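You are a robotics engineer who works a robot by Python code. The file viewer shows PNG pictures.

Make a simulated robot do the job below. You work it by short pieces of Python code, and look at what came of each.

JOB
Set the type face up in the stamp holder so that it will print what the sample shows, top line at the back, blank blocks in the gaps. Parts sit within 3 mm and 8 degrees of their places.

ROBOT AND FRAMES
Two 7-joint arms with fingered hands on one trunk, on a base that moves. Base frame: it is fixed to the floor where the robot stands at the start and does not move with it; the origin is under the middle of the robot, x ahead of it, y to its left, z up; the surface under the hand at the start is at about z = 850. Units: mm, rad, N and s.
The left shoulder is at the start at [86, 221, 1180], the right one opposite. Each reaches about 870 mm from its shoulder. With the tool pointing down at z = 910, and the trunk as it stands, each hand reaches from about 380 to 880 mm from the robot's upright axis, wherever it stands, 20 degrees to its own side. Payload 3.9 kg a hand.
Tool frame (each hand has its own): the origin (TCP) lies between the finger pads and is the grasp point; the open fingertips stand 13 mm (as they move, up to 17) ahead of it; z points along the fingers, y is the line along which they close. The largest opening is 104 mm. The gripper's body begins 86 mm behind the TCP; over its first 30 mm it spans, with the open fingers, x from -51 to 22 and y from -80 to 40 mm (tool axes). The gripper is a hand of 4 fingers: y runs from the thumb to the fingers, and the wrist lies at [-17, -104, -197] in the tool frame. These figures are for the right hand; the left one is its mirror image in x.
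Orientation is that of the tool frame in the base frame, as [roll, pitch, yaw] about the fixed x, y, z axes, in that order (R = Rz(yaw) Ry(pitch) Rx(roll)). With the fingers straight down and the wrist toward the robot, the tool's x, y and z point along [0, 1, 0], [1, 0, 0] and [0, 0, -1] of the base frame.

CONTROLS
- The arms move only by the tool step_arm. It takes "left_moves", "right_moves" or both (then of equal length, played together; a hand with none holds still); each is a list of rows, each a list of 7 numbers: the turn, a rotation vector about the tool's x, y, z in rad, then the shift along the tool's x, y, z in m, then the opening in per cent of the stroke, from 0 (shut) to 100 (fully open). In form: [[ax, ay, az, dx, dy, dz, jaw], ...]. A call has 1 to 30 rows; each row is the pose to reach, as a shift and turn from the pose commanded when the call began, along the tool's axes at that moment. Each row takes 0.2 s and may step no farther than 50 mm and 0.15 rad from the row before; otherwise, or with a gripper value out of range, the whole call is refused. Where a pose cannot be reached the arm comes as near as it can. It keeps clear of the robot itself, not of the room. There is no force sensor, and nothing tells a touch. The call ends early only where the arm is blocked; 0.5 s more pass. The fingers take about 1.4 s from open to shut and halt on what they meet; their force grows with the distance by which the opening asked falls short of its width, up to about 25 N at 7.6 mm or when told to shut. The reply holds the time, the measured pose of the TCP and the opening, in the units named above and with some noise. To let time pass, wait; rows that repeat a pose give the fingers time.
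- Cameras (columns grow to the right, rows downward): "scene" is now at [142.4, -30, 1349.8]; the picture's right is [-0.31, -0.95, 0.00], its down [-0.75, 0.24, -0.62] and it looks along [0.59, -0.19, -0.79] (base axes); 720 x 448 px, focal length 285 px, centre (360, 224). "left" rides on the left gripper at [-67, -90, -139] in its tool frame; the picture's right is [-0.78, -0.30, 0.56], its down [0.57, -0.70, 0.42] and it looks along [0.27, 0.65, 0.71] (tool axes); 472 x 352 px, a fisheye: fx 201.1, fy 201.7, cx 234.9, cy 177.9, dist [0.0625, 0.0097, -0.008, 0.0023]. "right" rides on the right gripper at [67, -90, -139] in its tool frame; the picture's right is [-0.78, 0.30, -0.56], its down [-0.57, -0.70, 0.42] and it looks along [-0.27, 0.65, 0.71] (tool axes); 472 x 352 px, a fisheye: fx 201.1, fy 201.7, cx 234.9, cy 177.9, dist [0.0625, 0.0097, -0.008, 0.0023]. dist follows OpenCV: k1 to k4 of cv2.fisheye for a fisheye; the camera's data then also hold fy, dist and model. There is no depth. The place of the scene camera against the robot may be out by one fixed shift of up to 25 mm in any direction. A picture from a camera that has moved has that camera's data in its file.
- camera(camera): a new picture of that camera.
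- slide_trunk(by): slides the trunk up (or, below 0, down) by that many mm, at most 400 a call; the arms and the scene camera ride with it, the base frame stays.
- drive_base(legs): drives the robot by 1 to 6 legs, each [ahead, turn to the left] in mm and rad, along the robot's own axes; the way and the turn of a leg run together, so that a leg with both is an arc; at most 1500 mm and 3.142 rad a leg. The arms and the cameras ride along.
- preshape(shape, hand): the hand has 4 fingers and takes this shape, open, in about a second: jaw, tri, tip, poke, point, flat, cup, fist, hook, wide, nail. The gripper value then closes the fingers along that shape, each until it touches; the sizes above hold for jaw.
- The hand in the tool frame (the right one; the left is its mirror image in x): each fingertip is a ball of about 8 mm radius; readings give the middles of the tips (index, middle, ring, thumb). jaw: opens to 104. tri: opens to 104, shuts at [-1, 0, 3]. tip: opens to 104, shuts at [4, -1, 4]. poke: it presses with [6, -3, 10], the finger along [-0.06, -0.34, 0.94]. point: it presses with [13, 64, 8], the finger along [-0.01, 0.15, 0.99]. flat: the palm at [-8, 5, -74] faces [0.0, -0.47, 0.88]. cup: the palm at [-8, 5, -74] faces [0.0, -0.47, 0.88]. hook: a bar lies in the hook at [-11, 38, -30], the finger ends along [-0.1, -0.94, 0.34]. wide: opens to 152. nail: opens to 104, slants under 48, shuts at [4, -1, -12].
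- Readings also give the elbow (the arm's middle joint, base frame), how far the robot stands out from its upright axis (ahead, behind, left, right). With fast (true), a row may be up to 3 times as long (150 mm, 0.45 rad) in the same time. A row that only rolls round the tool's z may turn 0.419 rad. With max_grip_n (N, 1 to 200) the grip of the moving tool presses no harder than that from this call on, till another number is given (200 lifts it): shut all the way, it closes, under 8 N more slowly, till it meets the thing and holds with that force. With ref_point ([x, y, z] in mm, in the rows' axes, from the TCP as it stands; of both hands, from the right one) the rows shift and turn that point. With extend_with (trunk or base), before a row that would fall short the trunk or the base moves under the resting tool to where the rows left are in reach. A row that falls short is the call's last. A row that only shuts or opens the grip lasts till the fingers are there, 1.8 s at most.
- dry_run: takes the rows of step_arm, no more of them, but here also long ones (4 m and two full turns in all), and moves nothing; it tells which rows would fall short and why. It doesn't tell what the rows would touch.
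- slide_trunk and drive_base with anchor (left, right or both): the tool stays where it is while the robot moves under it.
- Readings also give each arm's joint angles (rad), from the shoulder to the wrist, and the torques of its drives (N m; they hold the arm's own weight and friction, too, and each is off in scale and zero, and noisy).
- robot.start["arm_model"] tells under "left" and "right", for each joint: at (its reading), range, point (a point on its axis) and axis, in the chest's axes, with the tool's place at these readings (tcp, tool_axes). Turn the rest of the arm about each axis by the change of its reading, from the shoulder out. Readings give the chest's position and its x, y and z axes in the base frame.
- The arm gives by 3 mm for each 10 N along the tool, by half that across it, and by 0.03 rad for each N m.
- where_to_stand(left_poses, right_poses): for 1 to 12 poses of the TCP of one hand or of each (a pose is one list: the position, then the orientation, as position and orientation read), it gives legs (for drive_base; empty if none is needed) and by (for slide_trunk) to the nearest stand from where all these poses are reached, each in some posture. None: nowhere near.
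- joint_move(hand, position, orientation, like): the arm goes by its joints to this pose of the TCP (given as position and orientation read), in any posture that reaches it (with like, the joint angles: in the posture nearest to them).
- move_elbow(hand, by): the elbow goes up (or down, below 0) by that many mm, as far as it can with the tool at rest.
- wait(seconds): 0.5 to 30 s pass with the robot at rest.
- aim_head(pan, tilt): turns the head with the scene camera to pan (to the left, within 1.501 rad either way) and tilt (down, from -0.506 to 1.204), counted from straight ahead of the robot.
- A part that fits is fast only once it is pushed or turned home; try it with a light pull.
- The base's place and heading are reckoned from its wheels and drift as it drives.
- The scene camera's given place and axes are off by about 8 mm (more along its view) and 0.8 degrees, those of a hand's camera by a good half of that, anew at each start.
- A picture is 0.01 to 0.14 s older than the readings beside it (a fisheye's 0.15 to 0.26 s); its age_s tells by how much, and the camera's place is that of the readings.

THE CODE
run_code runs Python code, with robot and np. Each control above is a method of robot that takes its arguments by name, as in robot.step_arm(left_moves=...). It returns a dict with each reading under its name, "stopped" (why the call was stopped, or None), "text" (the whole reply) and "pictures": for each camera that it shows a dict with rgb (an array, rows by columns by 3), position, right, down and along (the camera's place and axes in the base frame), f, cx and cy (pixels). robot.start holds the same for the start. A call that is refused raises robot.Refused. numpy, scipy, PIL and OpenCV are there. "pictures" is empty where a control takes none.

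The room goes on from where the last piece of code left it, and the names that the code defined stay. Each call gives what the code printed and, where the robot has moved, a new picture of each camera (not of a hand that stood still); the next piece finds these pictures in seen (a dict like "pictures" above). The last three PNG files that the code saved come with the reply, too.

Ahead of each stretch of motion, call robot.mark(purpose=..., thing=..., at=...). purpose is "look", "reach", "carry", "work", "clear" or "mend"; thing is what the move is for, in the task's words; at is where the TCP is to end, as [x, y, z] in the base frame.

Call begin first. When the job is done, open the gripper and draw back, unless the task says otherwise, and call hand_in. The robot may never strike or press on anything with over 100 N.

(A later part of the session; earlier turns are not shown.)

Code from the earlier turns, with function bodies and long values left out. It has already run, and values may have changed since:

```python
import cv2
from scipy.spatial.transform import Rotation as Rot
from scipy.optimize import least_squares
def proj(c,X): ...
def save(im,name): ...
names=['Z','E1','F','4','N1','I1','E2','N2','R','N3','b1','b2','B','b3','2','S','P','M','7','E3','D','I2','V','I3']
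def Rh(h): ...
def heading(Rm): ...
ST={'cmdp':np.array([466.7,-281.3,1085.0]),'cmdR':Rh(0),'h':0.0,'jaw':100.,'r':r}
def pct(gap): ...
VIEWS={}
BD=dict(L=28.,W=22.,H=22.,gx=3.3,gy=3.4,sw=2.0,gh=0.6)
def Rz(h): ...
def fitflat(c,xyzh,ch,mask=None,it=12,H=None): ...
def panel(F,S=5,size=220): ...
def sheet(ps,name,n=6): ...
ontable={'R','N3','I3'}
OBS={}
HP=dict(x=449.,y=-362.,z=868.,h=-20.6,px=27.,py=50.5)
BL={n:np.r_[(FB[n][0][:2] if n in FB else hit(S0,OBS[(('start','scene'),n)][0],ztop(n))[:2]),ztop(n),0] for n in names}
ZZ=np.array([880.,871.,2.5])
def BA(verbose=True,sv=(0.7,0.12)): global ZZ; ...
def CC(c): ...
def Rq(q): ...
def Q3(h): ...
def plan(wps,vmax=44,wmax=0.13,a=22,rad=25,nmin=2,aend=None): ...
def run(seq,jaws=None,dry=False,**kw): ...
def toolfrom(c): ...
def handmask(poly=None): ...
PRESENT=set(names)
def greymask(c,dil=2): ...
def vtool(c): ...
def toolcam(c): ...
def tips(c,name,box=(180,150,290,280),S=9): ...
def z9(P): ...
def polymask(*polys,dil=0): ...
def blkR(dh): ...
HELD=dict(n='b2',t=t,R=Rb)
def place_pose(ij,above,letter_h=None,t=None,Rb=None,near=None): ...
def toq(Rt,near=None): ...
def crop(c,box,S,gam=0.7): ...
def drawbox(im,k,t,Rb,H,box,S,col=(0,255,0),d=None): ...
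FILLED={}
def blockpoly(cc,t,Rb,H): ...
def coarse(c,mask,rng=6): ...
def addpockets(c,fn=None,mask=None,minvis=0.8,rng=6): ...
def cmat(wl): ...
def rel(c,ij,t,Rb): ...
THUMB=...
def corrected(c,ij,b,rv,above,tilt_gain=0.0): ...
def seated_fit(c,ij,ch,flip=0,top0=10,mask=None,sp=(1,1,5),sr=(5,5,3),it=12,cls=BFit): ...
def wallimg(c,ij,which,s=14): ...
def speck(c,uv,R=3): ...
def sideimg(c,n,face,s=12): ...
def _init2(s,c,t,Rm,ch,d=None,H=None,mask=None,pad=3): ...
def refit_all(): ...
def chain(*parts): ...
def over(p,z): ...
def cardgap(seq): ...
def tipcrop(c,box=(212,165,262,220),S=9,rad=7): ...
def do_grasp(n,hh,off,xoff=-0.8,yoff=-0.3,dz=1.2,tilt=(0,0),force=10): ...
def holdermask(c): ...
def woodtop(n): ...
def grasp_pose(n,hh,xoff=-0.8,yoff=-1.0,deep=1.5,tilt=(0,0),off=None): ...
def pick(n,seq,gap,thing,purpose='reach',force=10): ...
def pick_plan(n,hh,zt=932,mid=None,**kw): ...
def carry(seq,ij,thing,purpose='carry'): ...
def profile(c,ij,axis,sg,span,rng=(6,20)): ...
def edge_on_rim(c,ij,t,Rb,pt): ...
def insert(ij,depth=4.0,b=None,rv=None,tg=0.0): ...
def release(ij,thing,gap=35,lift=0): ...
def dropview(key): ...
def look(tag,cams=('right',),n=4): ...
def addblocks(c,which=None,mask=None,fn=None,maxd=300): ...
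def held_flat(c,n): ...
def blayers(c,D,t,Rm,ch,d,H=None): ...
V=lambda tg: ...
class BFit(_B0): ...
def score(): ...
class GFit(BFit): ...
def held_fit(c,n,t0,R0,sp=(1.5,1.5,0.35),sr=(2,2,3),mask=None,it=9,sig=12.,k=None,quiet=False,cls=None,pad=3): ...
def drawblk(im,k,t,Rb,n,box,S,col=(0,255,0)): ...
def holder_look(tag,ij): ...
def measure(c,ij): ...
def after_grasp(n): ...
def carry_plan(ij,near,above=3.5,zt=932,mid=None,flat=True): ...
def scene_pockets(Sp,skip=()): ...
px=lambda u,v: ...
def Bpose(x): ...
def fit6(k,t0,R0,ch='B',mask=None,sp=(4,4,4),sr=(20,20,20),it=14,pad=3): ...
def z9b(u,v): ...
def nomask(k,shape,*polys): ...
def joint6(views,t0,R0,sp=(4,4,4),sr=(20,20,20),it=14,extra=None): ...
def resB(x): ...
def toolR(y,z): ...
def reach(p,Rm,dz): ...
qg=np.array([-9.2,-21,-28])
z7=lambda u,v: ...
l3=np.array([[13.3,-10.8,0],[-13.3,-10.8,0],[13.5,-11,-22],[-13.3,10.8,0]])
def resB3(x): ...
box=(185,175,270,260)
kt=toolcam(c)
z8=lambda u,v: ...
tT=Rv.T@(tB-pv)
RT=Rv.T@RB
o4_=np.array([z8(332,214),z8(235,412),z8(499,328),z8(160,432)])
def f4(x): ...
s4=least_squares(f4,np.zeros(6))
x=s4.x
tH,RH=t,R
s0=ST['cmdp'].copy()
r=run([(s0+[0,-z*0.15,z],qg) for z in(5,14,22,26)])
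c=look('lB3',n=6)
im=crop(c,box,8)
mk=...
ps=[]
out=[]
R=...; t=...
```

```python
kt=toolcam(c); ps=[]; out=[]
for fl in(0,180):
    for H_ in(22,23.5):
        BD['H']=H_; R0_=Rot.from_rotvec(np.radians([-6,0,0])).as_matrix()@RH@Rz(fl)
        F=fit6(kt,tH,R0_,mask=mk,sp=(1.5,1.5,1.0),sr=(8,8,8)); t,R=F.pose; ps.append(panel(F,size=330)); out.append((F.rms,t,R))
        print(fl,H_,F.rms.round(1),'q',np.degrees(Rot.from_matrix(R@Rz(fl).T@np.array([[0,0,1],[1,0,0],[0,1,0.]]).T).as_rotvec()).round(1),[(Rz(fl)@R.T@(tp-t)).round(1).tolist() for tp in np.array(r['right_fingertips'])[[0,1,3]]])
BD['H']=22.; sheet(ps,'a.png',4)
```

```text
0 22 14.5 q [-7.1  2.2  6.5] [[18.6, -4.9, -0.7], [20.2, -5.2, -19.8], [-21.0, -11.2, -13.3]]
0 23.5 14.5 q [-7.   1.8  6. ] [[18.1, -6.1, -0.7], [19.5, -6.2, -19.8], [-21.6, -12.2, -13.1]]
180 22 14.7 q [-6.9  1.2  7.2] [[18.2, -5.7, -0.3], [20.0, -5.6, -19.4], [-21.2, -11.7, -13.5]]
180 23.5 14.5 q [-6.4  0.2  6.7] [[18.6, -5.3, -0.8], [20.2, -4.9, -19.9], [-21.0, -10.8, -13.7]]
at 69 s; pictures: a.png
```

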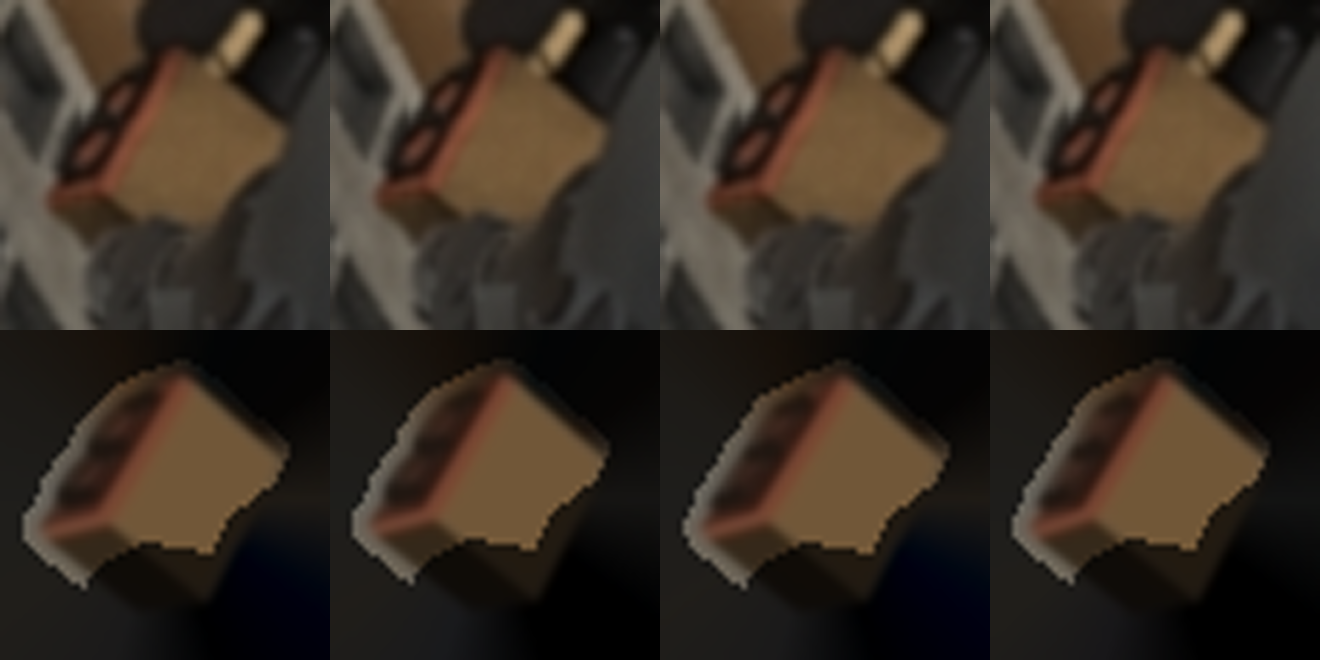

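```python
_,tH,RH=out[0]
ZT=850.6
def Rside(h): return Rz(h)@np.array([[1,0,0],[0,0,1],[0,-1,0.]])
spot=np.array([478,-548,ZT+11]); Rw=Rside(HP['h']); Rt=Rw@RH.T; q=toq(Rt); p=spot+[0,0,1.0]-Rt@(tH+RH@[0,0,-11])-np.array([0.7,-0.8,1.5]); print(p.round(1),q.round(1))
seq=plan([(ST['cmdp']+[0,-60,8],ST['q']*0.7+q*0.3),(over(p,912),q),(p,q)],rad=[40,25],a=26,aend=13); print(len(seq),cardgap(seq),run(seq,dry=True))
print([(s[0].round(0).tolist(),s[1].round(0).tolist()) for s in seq])
```

```text
[ 478.6 -547.1  872.3] [-14.9   7.2  -1.8]
9 116 every row is in reach
[([463.0, -320.0, 916.0], [-10.0, -19.0, -27.0]), ([463.0, -354.0, 920.0], [-10.0, -15.0, -22.0]), ([466.0, -396.0, 921.0], [-11.0, -10.0, -17.0]), ([469.0, -438.0, 919.0], [-12.0, -5.0, -13.0]), ([473.0, -480.0, 916.0], [-13.0, -0.0, -9.0]), ([477.0, -523.0, 913.0], [-14.0, 4.0, -4.0]), ([479.0, -547.0, 897.0], [-15.0, 7.0, -2.0]), ([479.0, -547.0, 879.0], [-15.0, 7.0, -2.0]), ([479.0, -547.0, 872.0], [-15.0, 7.0, -2.0])]
at 69 s; pictures: scene
```

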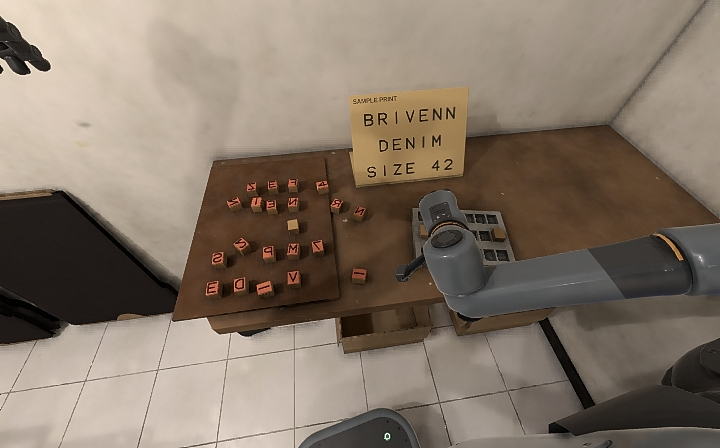

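```python
robot.mark(purpose='mend',thing='type block B',at=p.round().tolist())
r=run(seq,max_grip_n=3); print(r['right_fingertips']); c=look('dB3',n=6)
im=crop(c,box,8); save(np.hstack([im,drawblk(im.copy(),toolcam(c),tH,RH,'B',box,8)]),'a.png')
```

```text
t 71.6 rows 9 p [ 478.8 -548.3  874.2] err [ 0.2 -1.2  1.9] rot [-0.09 -0.07 -0.02] gap 21.2 chest [-0.0, -0.2, 1243.7] q [ 0.42  1.77 -1.13  1.81  1.02 -0.43  0.94]
[[9.4, 19.3, 4.0], [-11.3, 18.4, 4.1], [-29.7, -5.9, -59.9], [-1.4, -20.8, 3.9]]
 cam-derived tool - cmd [ 1.  -0.5  2.9] [-0.15 -0.07 -0.08]
at 72 s; pictures: scene, right, a.png
```

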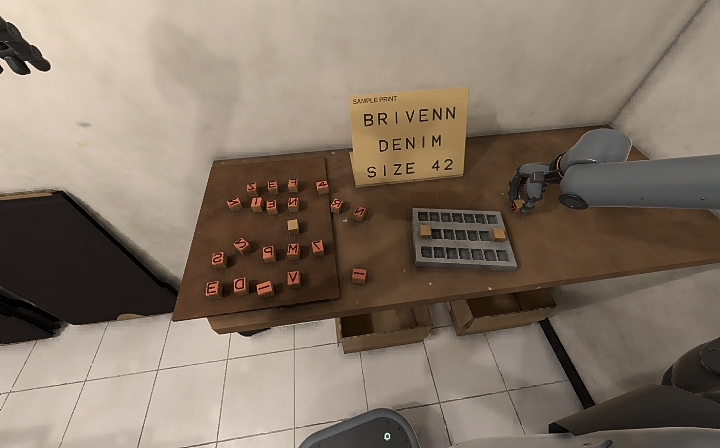

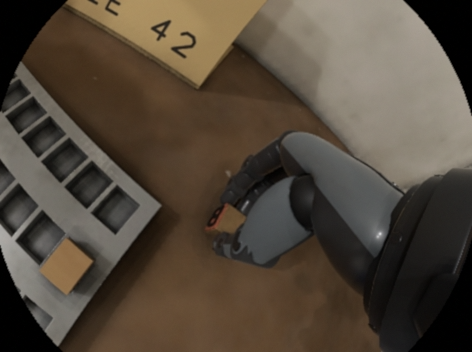

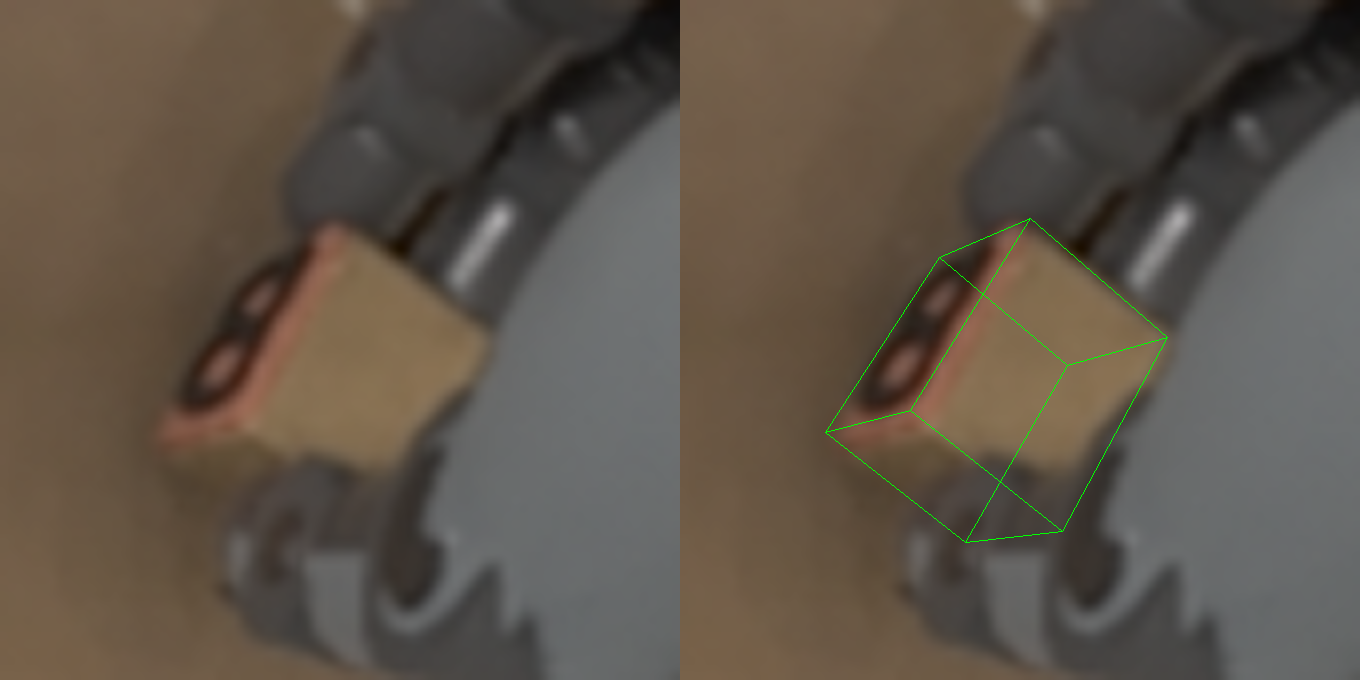

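```python
kt=toolcam(c); pts=np.array([z8(334,219),z8(236,412),z8(158,437),z8(495,329),z8(250,428)]); lp=np.array([[13.1,-10.6,0],[-13.1,-10.6,0],[-13.1,10.6,0],[13.5,-11,-22],[-13.5,-11,-2]])
Rnom=np.array([[0,0,1],[1,0,0],[0,1,0.]])
def P5(x):
    R=Rot.from_rotvec(np.radians(x[3:6])).as_matrix()@Rnom; return x[:3]-R@[0,0,-11],R
def f5(x):
    t,R=P5(x); l=lp.copy(); l[3,2]=-x[6]; return np.r_[((proj(kt,l@R.T+t)-pts)/np.array([.4,.4,.5,.5,.6])[:,None]).ravel(),(x[2]-10.3)/1.0,((t+R@[0,-5,-11])[1]+0.6)/0.7,(x[6]-22.3)/0.5]
s5=least_squares(f5,[0,0,10,-5,0,3,22.3]); print(s5.x.round(1),s5.cost.round(1),np.sqrt(np.diag(np.linalg.inv(s5.jac.T@s5.jac))).round(1)); t5,R5=P5(s5.x)
F=fit6(kt,t5,R5,mask=mk,sp=(1,1,1),sr=(4,4,4)); print(np.degrees(Rot.from_matrix(F.pose[1]@Rnom.T).as_rotvec()).round(1),(F.pose[0]+F.pose[1]@[0,0,-11]).round(1),F.rms)
im=crop(c,box,8); save(np.hstack([drawbox(im.copy(),kt,t5,R5,22,box,8),drawbox(im.copy(),kt,*F.pose,22,box,8)]),'a.png')
```

```text
[-0.1  0.1 10.5 -6.3 -0.3  3.  22.7] 2.4 [0.4 0.5 0.7 1.3 1.4 0.9 0.4]
[-7.9  1.8  3.8] [-0.9  0.7 12.9] 8.776617412973003
at 72 s; pictures: a.png
```

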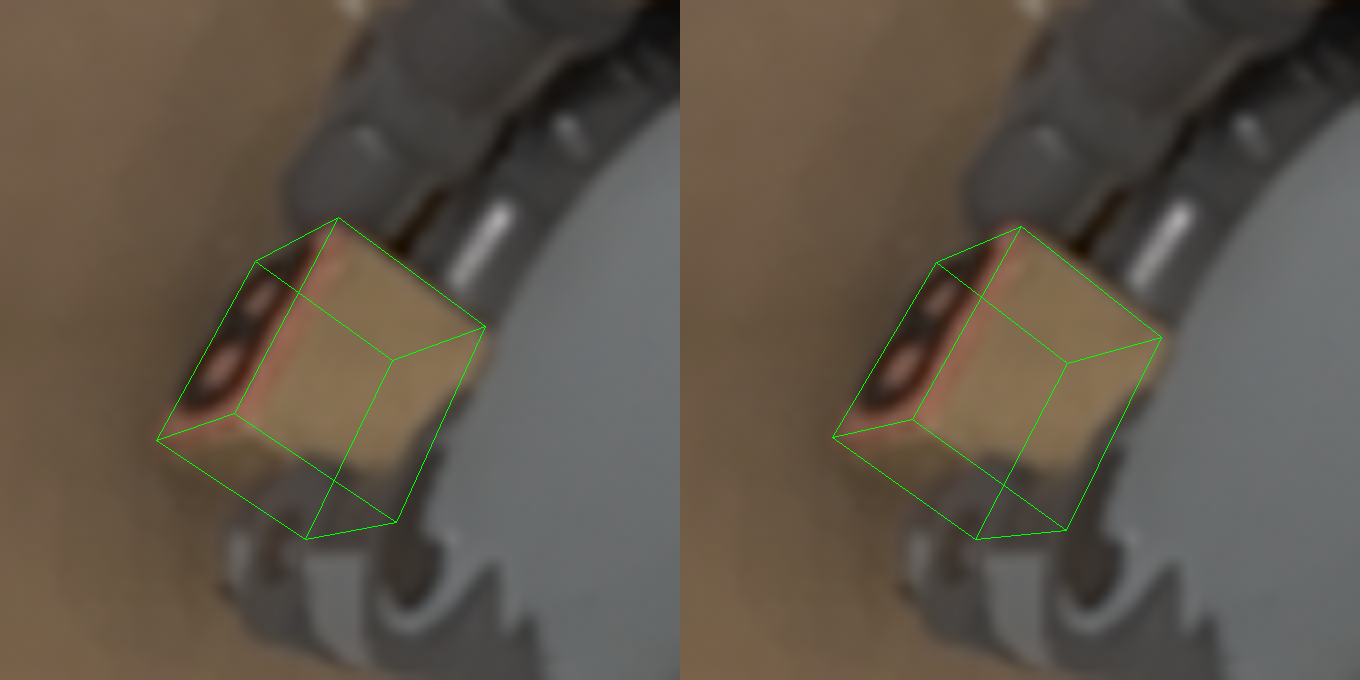

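```python
def toq(Rt,near=None):
    h=heading(Rt); near=h if near is None else near; h=near+(h-near+180)%360-180
    for _ in range(30):
        v=np.degrees(Rot.from_matrix(Rh(h).T@Rt).as_rotvec()); h-=v[2]
    return np.array([h,v[0],v[1]])
addpockets(c,rng=3); BA(False); pv,Rv=vtool(c); off=pv-ST['cmdp']; print(off.round(1))
edge_l=np.array([0,11,-22.5]); edge_t=t5+R5@edge_l; E0=pv+Rv@edge_t; print('pivot edge now',E0.round(1)); hB=heading(np.c_[[0,0,0],(Rv@R5)[:,0],[0,0,0]]); print(hB)
ax=Rz(hB)[:,0]; seq=[]
for s_ in(0.05,0.16,0.28,0.40,0.52,0.64,0.76,0.87,0.96,1.0):
    Rw=Rot.from_rotvec(ax*np.radians(59*s_)).as_matrix()@Rside(hB); Rt=Rw@R5.T
    E=np.r_[E0[:2],851.4+2.5*np.sin(np.pi*s_)+(E0[2]-851.4)*(1-s_)]; seq.append((E-Rt@edge_t-off,toq(Rt)))
print('face normal',Rw[:,2].round(2),seq[-1][0].round(1),seq[-1][1].round(1)); print(run(seq,dry=True))
pe,Re=seq[-1][0]+off,Rq(seq[-1][1])
for nm,pt,rr in(('middle',(-11,19,5.5),8),('middle open',(-11,25,5.5),8),('thumb',(0,-25,5),8),('ring dip',(-32,18,-36),9),('ring pip',(-33,40,-46),10),('ring tip',(-30,-6,-58),8),('body',(-51,0,-86),0),('wrist',(-17,-104,-197),58)): print(nm,round((pe+Re@pt)[2]-rr-850.6,1))
```

```text
coarse [1.  0.5 0. ] pockets 6
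[ 0.6 -0.7  2.4]
pivot edge now [ 474.2 -559.3  853.8]
-17.737473347505148
face normal [0.16 0.49 0.86] [ 470.8 -570.8  870. ] [-11.2   0.8  59.4]
every row is in reach
middle 1.3
middle open 1.2
thumb 11.5
ring dip 3.4
ring pip 6.4
ring tip 17.6
body 21.7
wrist 50.8
at 72 s; pictures: scene
```

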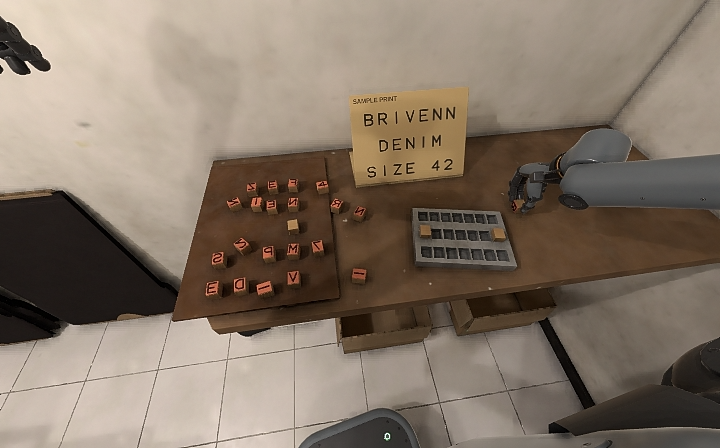

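```python
robot.mark(purpose='mend',thing='type block B',at=seq[-1][0].round().tolist())
r=run(seq); print(r['right_fingertips'],r['right_elbow']); c=look('rB3',n=6); Sp=look('rB3',('scene',))
im=crop(c,box,8); save(np.hstack([drawbox(im.copy(),toolcam(c),t5,R5,22,box,8),crop(Sp,(490,170,558,238),10)]),'a.png')
```

```text
t 73.9 rows 10 p [ 471.  -572.1  872.2] err [ 0.2 -1.3  2.2] rot [ 0.13 -0.47 -0.17] gap 21.3 chest [-0.7, 0.4, 1241.2] q [ 0.29  1.15 -0.33  0.54  2.59 -1.33 -0.61]
[[6.8, 18.9, 3.6], [-11.3, 18.4, 4.1], [-29.7, -5.9, -59.9], [-1.4, -20.8, 3.9]] [158.5, -478.0, 1128.5]
 cam-derived tool - cmd [ 0.9 -0.8  1.7] [ 0.19 -0.39 -0.18]
at 74 s; pictures: scene, right, a.png
```

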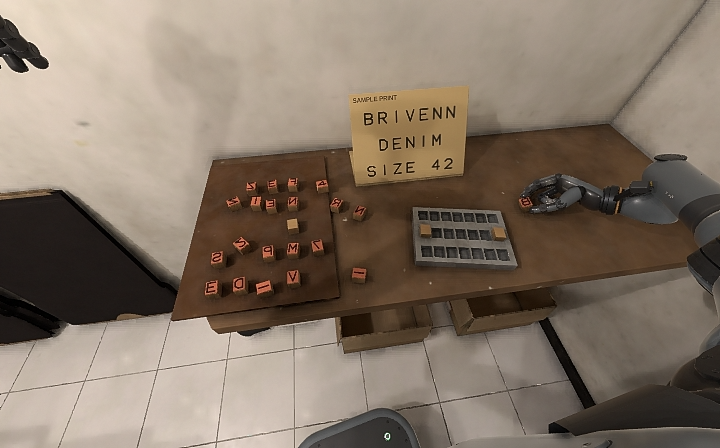

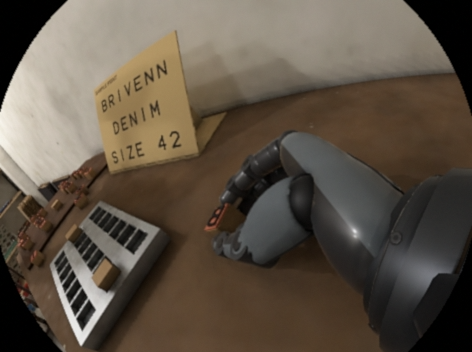

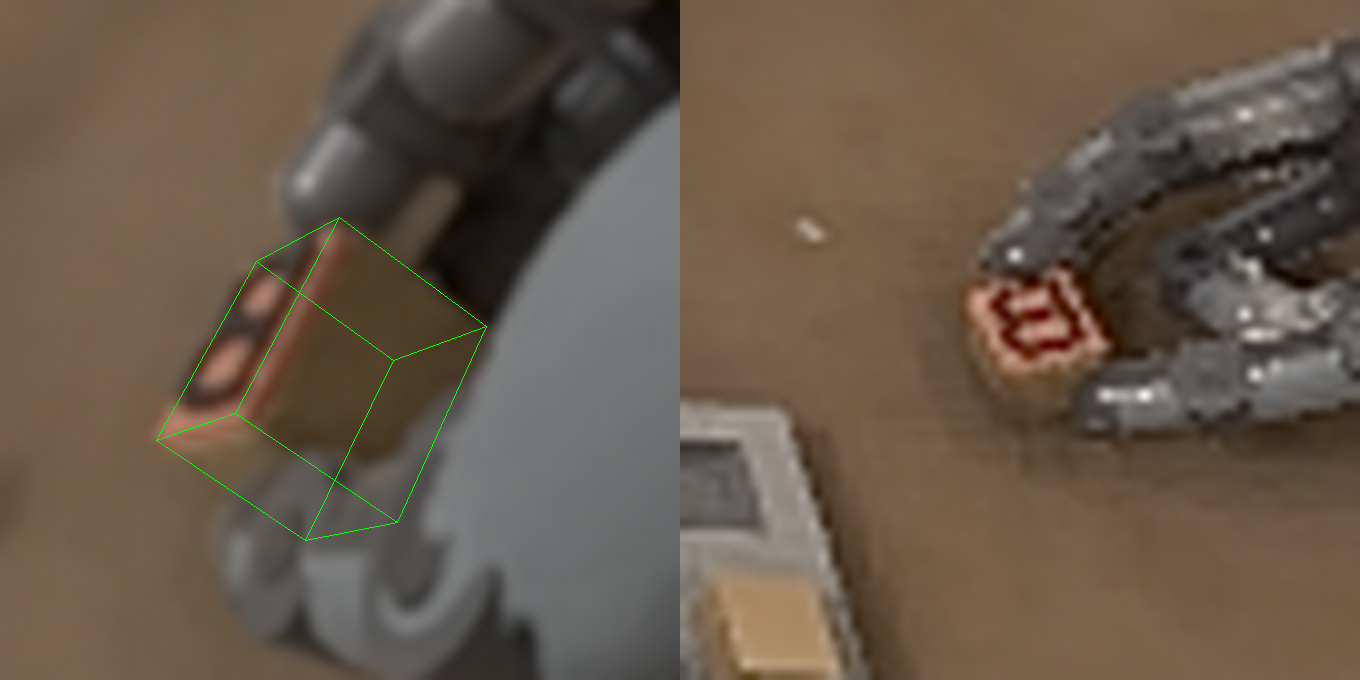

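```python
r=run([(ST['cmdp'],ST['q'])],[pct(40)]); c=look('oB3',n=6); Sp=look('oB3',('scene',))
im=crop(c,box,8); save(np.hstack([im,crop(Sp,(490,170,558,238),10)]),'a.png')
o=addpockets(c,'b.png',rng=5); print({k:F.x.round(1).tolist() for k,F in o.items()})
```

```text
t 75.2 rows 1 p [ 471.1 -571.7  871.4] err [ 0.3 -0.9  1.4] rot [-0.1  -0.15 -0.02] gap 38.1 chest [-0.6, 0.4, 1241.2] q [ 0.29  1.16 -0.33  0.55  2.59 -1.32 -0.6 ]
 cam-derived tool - cmd [ 0.7 -2.2  0.8] [-0.17 -0.04  0.  ]
 coarse [-1.  -1.5  0. ] pockets 16
{(0, 0): [-0.0, -1.7], (0, 1): [-0.0, -1.1], (0, 2): [0.2, -1.8], (0, 3): [0.1, -0.7], (0, 4): [0.1, -0.5], (0, 5): [-0.0, 0.2], (0, 6): [0.0, -0.2], (1, 2): [-0.3, -1.5], (1, 3): [-0.2, -1.2], (2, 0): [-0.4, -2.1], (2, 1): [-0.2, -0.8], (2, 2): [0.1, -0.9], (2, 3): [-0.1, -0.9], (2, 4): [-0.1, -0.5], (2, 5): [-0.1, -0.7], (2, 6): [-0.1, -0.7]}
at 75 s; pictures: scene, right, a.png, b.png
```

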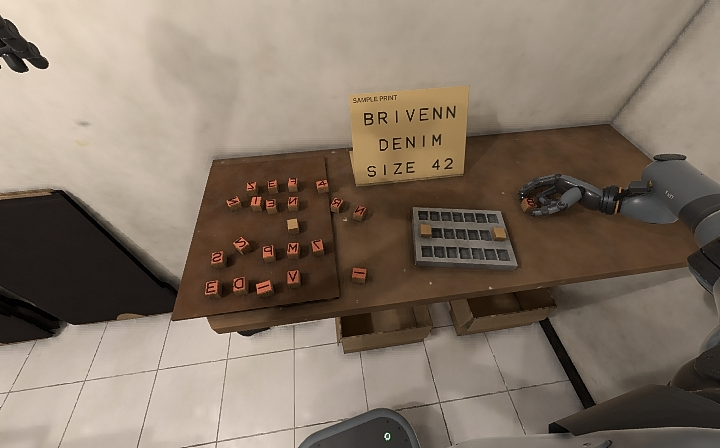

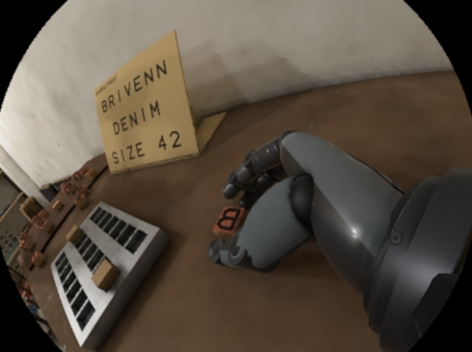

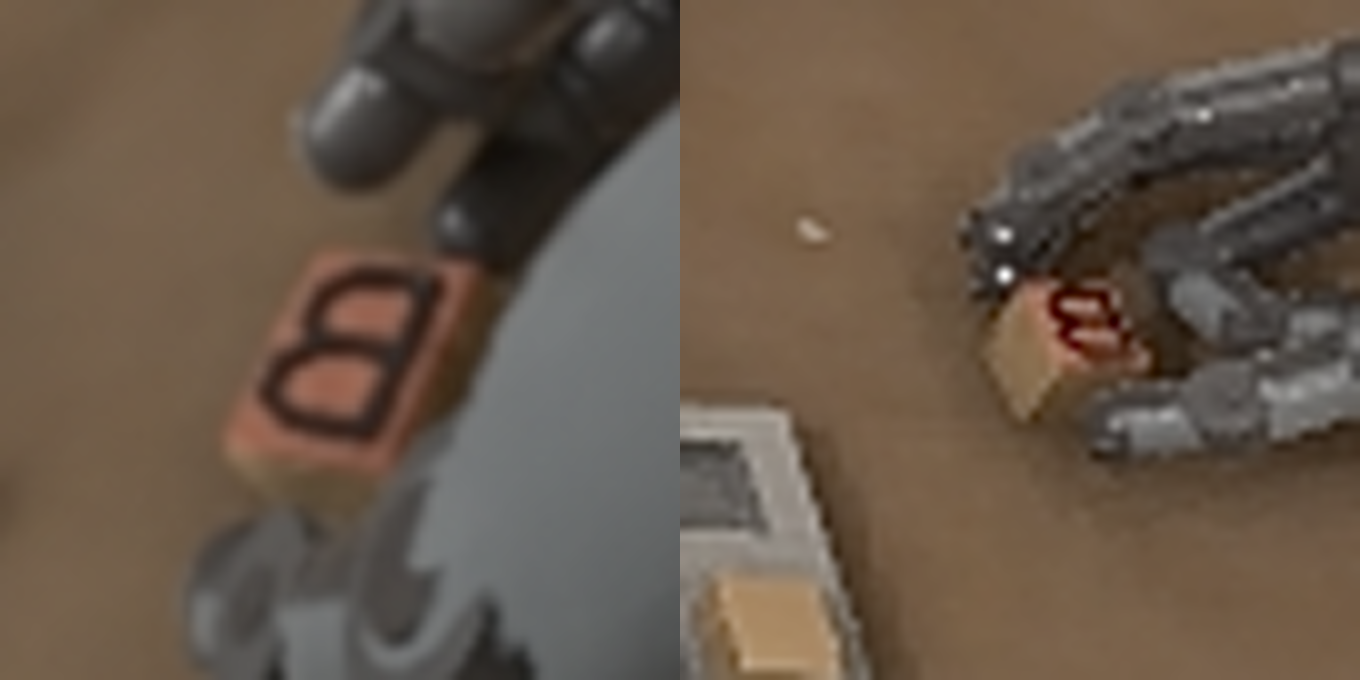

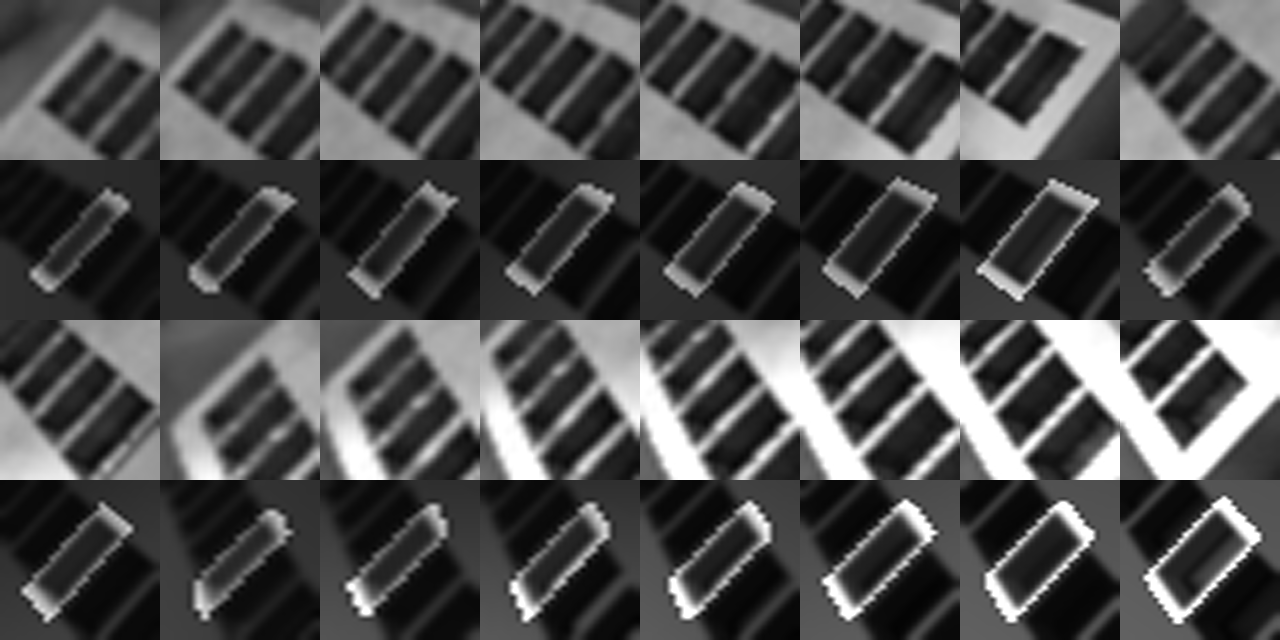

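```python
cr=[v for k,v in VIEWS.items() if k[0].startswith('rB3') and k[1]=='right'][0]; addpockets(cr,rng=5); BA(False); addpockets(c,rng=0); addpockets(cr,rng=0)
FILLED[(1,1)]=('x',0); FILLED[(0,1)]=('x',0); addpockets([v for k,v in VIEWS.items() if k[0].startswith('lB3')][0],rng=3); del FILLED[(1,1)],FILLED[(0,1)]
for k_ in [k_ for k_ in OBS if k_[1]=='B']: OBS[(k_[0],'B1')]=OBS.pop(k_)
names.append('B1'); BL['B1']=BL['B'].copy(); ontable.add('B'); BL['B']=np.array([470,-569,ZZ[1],-17.]); PRESENT.add('B')
mB=~polymask(np.r_[[z8(*p) for p in((185,600),(230,520),(300,505),(345,535),(390,480),(440,410),(500,290),(560,200),(680,90))],THUMB[12:]])
x,e,F=fitflat(CC(c),BL['B'],'B',mask=mB); x,e,F=fitflat(CC(c),x,'B',mask=mB); print(x.round(1),e); OBS[((c['tag'],'right'),'B')]=(proj(CC(c),x[:3]),x[3]); BL['B']=x
scene_pockets(Sp); x2,e2,F2=fitflat(CC(Sp),x,'B'); print(x2.round(1),e2)
BA(); print(BL['B']); sheet([panel(F,size=300),panel(F2,size=300)],'a.png',2)
ims=[tipcrop(VIEWS[(t,'right')],(217,150,267,205) if t=='start' else (212,165,262,220)) for t in('start','pre_b2','pre_B',c['tag'])]; save(np.hstack(ims)[:,:1800],'b.png')
```

```text
coarse [0.5 3.5 0. ] pockets 17
 coarse [0. 0. 0.] pockets 16
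 coarse [0. 0. 0.] pockets 16
 coarse [ 0.5 -0.5  0. ] pockets 8
[ 470.7 -571.7  873.7  -17.7] 11.670851667834611
scene pockets 19 [-0.03  0.03  0.11  0.   -0.01 -0.  ]
[ 470.7 -571.8  873.7  -17.8] 18.51270495435282
right [ 4.96 -1.72  1.    0.08 -0.07 -0.31] sd [0.49 0.53 0.55 0.05 0.05 0.05]
left [ 1.21  3.39 -1.95  0.12 -0.41 -0.27] sd [1.17 1.39 1.16 0.15 0.16 0.13]
scene [-3.900e+00  5.490e+00  2.652e+01  4.300e-01 -2.000e-02 -5.000e-02] sd [1.03 1.   0.82 0.1  0.1  0.07]
z [882.5 873.7   1.9] [0.7 0.7 0.2] {'x': 440.64, 'y': -362.55, 'z': 870.45, 'h': -21.36, 'px': 26.98, 'py': 50.06} [0.54 0.41 0.49 0.05 0.04 0.08]
('dB3#11', 'right') 6 rms 0.14 [ 0.19  0.73  0.2  -0.03  0.01  0.06]
('gB3#9', 'right') 6 rms 0.07 [-0.45 -0.74 -0.13 -0.03 -0.01  0.  ]
('g_B#1', 'right') 4 rms 0.04 [-0.51  0.13  0.28  0.01  0.06 -0.07]
('g_b1', 'right') 2 rms 0.05 [-0.48 -0.21  0.36 -0.04  0.07 -0.03]
('g_b2', 'right') 9 rms 0.05 [ 0.35 -0.19  0.01 -0.02 -0.   -0.05]
('hB', 'right') 12 rms 0.07 [-0.13  0.13 -1.39  0.1   0.   -0.05]
('i_b1', 'right') 9 rms 0.13 [ 0.65 -1.08 -0.27 -0.08 -0.05  0.07]
('i_b2', 'right') 18 rms 0.09 [ 0.77  0.75 -0.38 -0.01 -0.05  0.05]
('lB3#10', 'right') 8 rms 0.13 [-0.38  0.58  0.3   0.03 -0.01  0.02]
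('lostB', 'left') 22 rms 0.09 [ 0.03  0.05  0.28 -0.01  0.02 -0.03]
('lostB', 'scene') 23 rms 0.07 [ 0.01 -0.05  0.03  0.    0.01  0.02]
('lostB2#3', 'scene') 19 rms 0.09 [-0.05  0.03  0.09  0.   -0.   -0.01]
('oB3#14', 'right') 17 rms 0.12 [-0.23 -0.1   0.59 -0.09  0.04 -0.11]
('oB3#15', 'scene') 27 rms 0.13 [-0.03  0.03  0.11  0.   -0.01 -0.  ]
('o_b1', 'right') 9 rms 0.09 [ 0.05 -0.74  0.38 -0.09  0.02  0.02]
('o_b2', 'right') 18 rms 0.08 [ 0.81  0.71 -0.52  0.02 -0.02  0.05]
('p2_b2', 'right') 18 rms 0.1 [ 0.2  -0.04 -0.4   0.06 -0.02 -0.1 ]
('p_b1', 'right') 9 rms 0.07 [-0.41  0.07  0.48 -0.06  0.11  0.01]
('p_b2', 'right') 19 rms 0.1 [ 0.75 -0.94 -0.07 -0.07 -0.03 -0.13]
('preB3#8', 'right') 8 rms 0.09 [-0.08 -0.44 -0.6   0.05 -0.1   0.01]
('pre_B', 'right') 12 rms 0.13 [ 0.2   0.66 -0.31  0.05  0.06  0.03]
('pre_b2', 'right') 9 rms 0.06 [ 0.33  0.13  1.13  0.02 -0.06  0.04]
('rB3#12', 'right') 16 rms 0.18 [-0.1   0.14  0.66  0.19 -0.25  0.21]
('seeB#5', 'right') 13 rms 0.09 [-0.64  0.09  0.04 -0.03  0.07 -0.03]
('seeB2#7', 'right') 13 rms 0.06 [-0.25  0.19  0.29 -0.02  0.06  0.01]
('start', 'left') 23 rms 0.09 [ 0.03  0.14 -0.38  0.02 -0.07  0.  ]
('start', 'right') 36 rms 0.1 [-0.37  0.08 -0.6   0.07  0.07 -0.05]
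('start', 'scene') 45 rms 0.14 [ 0.06  0.   -0.17  0.01 -0.   -0.01]
[ 470.62277476 -571.63110337  873.71584453  -17.6731696 ]
at 75 s; pictures: a.png, b.png
```

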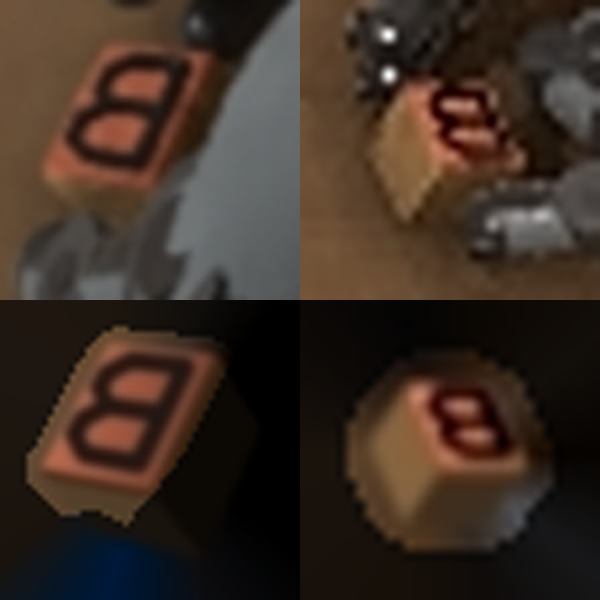

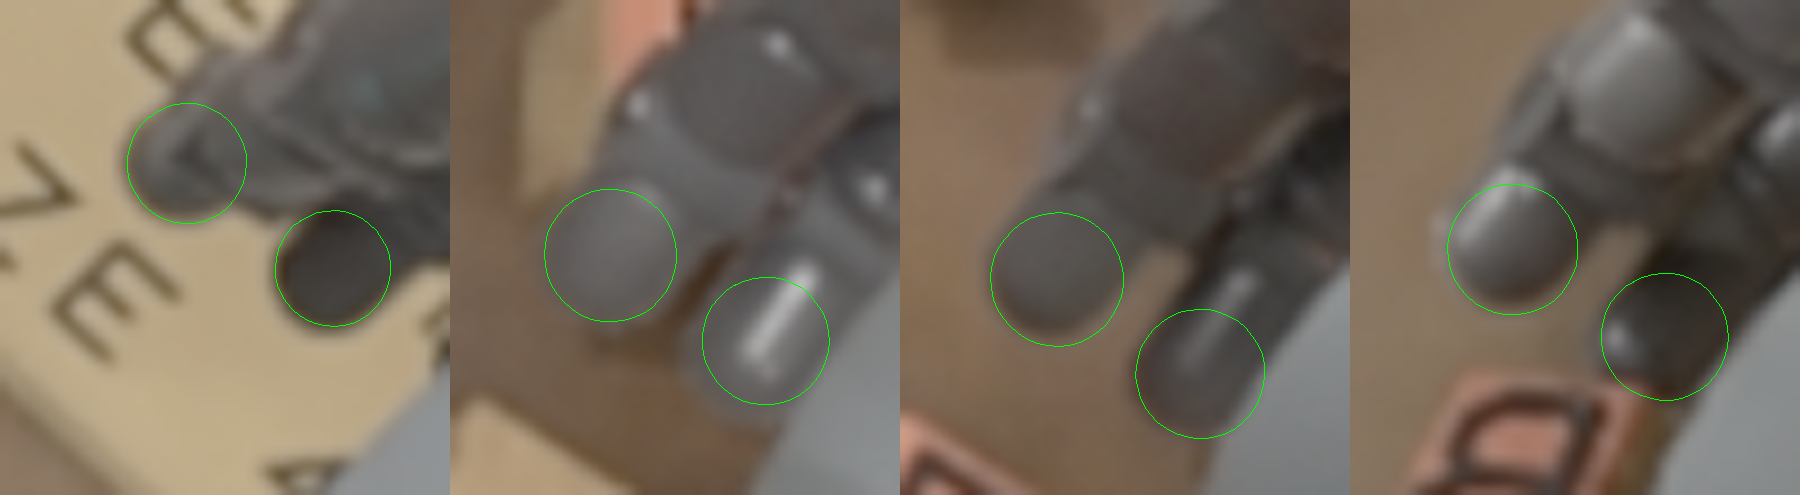

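```python
OFFP=np.array([0.6,-0.9,1.7]); BD['H']=22.5; HB=20.4
def grasp_pose(n,hh,xoff=-1.0,yoff=0.0,deep=2.3,tilt=(0,0),off=None):
    q=np.array([hh,tilt[0],tilt[1]],float); return woodtop(n)-[0,0,deep]-Rq(q)@[xoff,yoff,0]-(OFFP if off is None else off),q
g,qg=grasp_pose('B',BL['B'][3]); p0,q0=ST['cmdp'].copy(),ST['q'].copy(); seq=[]
for s_ in(0.05,0.16,0.28,0.40,0.52,0.64,0.76,0.87,0.96,1.0):
    seq.append((p0+(g-p0)*s_+[0,0,4*np.sin(np.pi*s_)],q0+(qg-q0)*s_))
def boxdist(X,n):
    l=Rz(BL[n][3]).T@(X-BL[n][:3])+[0,0,11]; return np.linalg.norm(np.maximum(np.abs(l)-[13.5,11,11.5],0))
tp=np.array(ST['r']['right_fingertips'])[[0,1,3]]
print([round(min(boxdist(p+OFFP+Rq(q)@t,'B') for t in tp)-7.5,1) for p,q in seq],[round(min((p+OFFP+Rq(q)@t)[2] for t in tp)-8-851,1) for p,q in seq],run(seq,dry=True))
robot.mark(purpose='mend',thing='type block B',at=g.round().tolist())
r=run(seq+[seq[-1]],[ST['jaw']]*len(seq)+[0],max_grip_n=3)
def after_grasp(n,pk=False):
    PRESENT.discard(n); c=look('g_'+n); print(' tips',ST['r']['right_fingertips'])
    o=addblocks(c)
    if pk: addpockets(c,rng=3)
    BA(False); print(' marks',len(o),'vis-cmd',(vtool(c)[0]-ST['cmdp']).round(1))
    t,Rb,F=held_flat(c,n); HELD.clear(); HELD.update(n=n,t=t,R=Rb,flip=0,F=F,cg=c)
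    box=(195,180,265,255); save(np.hstack([crop(c,box,8),drawblk(crop(c,box,8),toolcam(c),t,Rb,n,box,8),cv2.resize(panel(F,size=300),(300,600))]),'a.png'); return c
c=after_grasp('B',True)
```

```text
[np.float64(6.5), np.float64(6.5), np.float64(6.5), np.float64(6.5), np.float64(6.5), np.float64(6.6), np.float64(6.6), np.float64(6.7), np.float64(6.7), np.float64(6.7)] [np.float64(1.3), np.float64(2.8), np.float64(4.3), np.float64(5.6), np.float64(6.5), np.float64(7.0), np.float64(7.0), np.float64(6.9), np.float64(6.0), np.float64(5.0)] every row is in reach
t 78.8 rows 11 p [ 471.1 -570.4  868.1] err [ 0.8 -0.6  0.4] rot [ 0.3  -0.19  0.04] gap 22.7 chest [0.4, -0.9, 1243.5] q [-0.18  1.7  -0.56  1.76  0.72 -0.32  1.17]
 cam-derived tool - cmd [ 0.8 -0.4  2.1] [ 0.23 -0.25 -0.19]
 tips [[9.0, 17.6, 3.4], [-10.1, 19.3, 3.6], [-30.5, -7.0, -55.8], [0.0, -21.3, 2.7]]
 coarse [-1.   0.5  0. ] pockets 3
 marks 0 vis-cmd [ 1.5 -0.7  2.5]
B moved [-1.  -0.1  0.   1. ] in tool [-1.77 -1.8  -3.5 ] dh 1.2 e 9.8
at 79 s; pictures: scene, right, a.png
```

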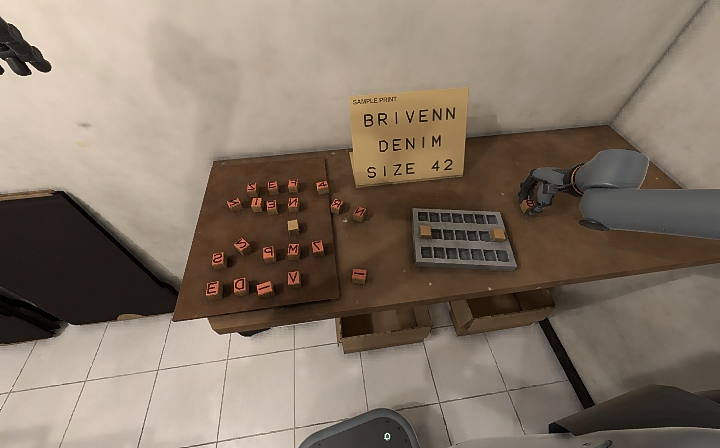

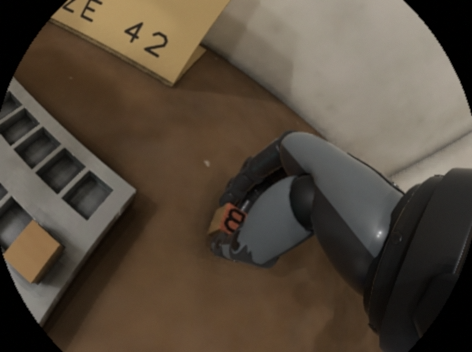

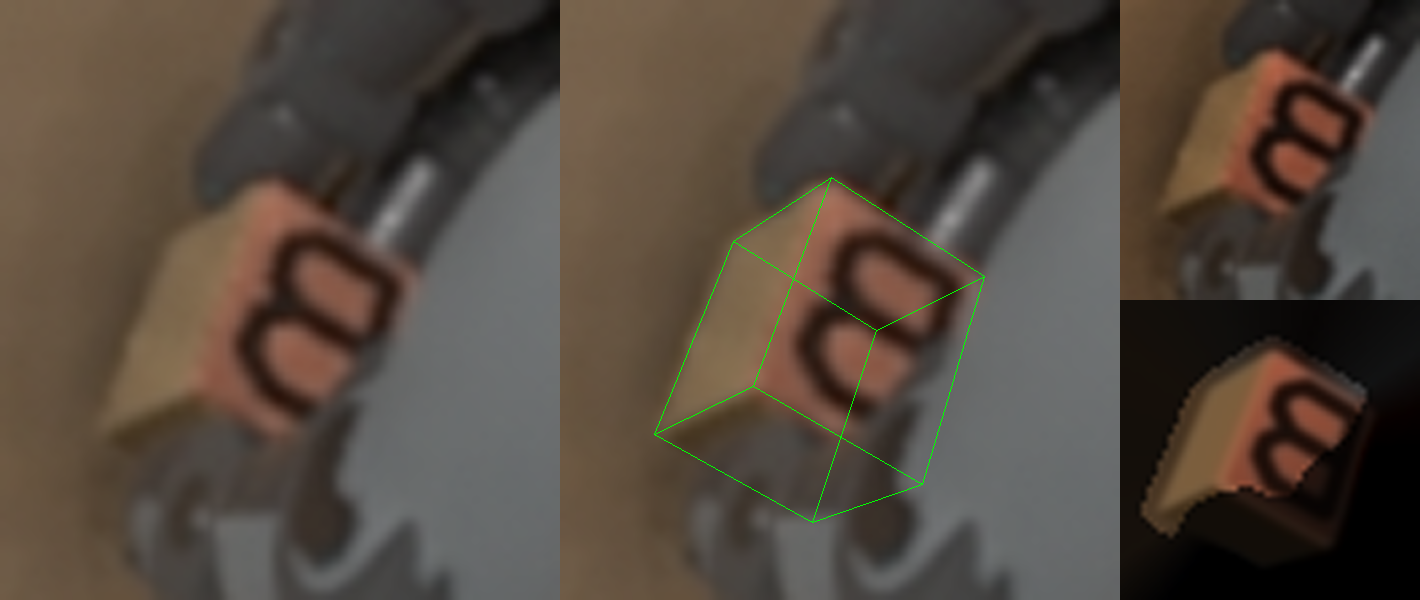

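```python
OFF=np.array([0.8,-0.8,1.9])
seq=carry_plan((0,6),-21,zt=915); c=carry(seq,(0,6),'type block B')
```

```text
[ 459.3 -454.4  891.1] [-22.6   0.    0. ] 8 card 124 every row is in reach
t 80.9 rows 8 p [ 459.9 -454.8  892.1] err [ 0.6 -0.4  1. ] rot [-0.09 -0.06  0.29] gap 21.8 chest [0.6, 0.1, 1240.6] q [-0.25  1.81 -0.5   2.11  0.4  -0.6   1.66]
 tips [[9.0, 17.6, 3.4], [-10.1, 19.3, 3.6], [-29.8, -6.3, -59.1], [-0.9, -22.3, 3.1]] elbow [82.3, -512.0, 1290.2]
 cam-derived tool - cmd [ 1.9 -1.9  1.2] [-0.07 -0.15  0.16]
 coarse [ 0.5 -0.5  0. ] pockets 15
 vis-cmd [ 1.26 -1.58  1.15] VN [-0.22  0.44 -0.39  0.02  0.01 -0.04]
 held change [-0.01 -0.02  0.01 -0.27 -0.23  0.11] bottom [-0.1   0.09  0.01] e 9.8
 held change [-0.33  0.78 -0.02 -0.9   0.6   0.23] bottom [-0.09  1.14 -0.02] e 8.9
  free   [ 1.78 -0.75  2.79] [ 0.31 -0.85 -0.11]
 held change [-0.25  0.83 -0.02 -0.    0.    0.58] bottom [-0.25  0.83 -0.02] e 8.7
  notilt [ 1.46 -0.9   2.79] [-0.27  0.07 -0.46]
  differential [ 1.69 -0.65  2.79] [ 0.54 -0.58  0.  ]
  as gripped [ 0.64 -0.64  2.76] [-0.27  0.07  0.12]
  => foot [ 1.64 -0.77  2.79] turn [ 0.19 -0.45 -0.19]
at 81 s; pictures: scene, right, a.png
```

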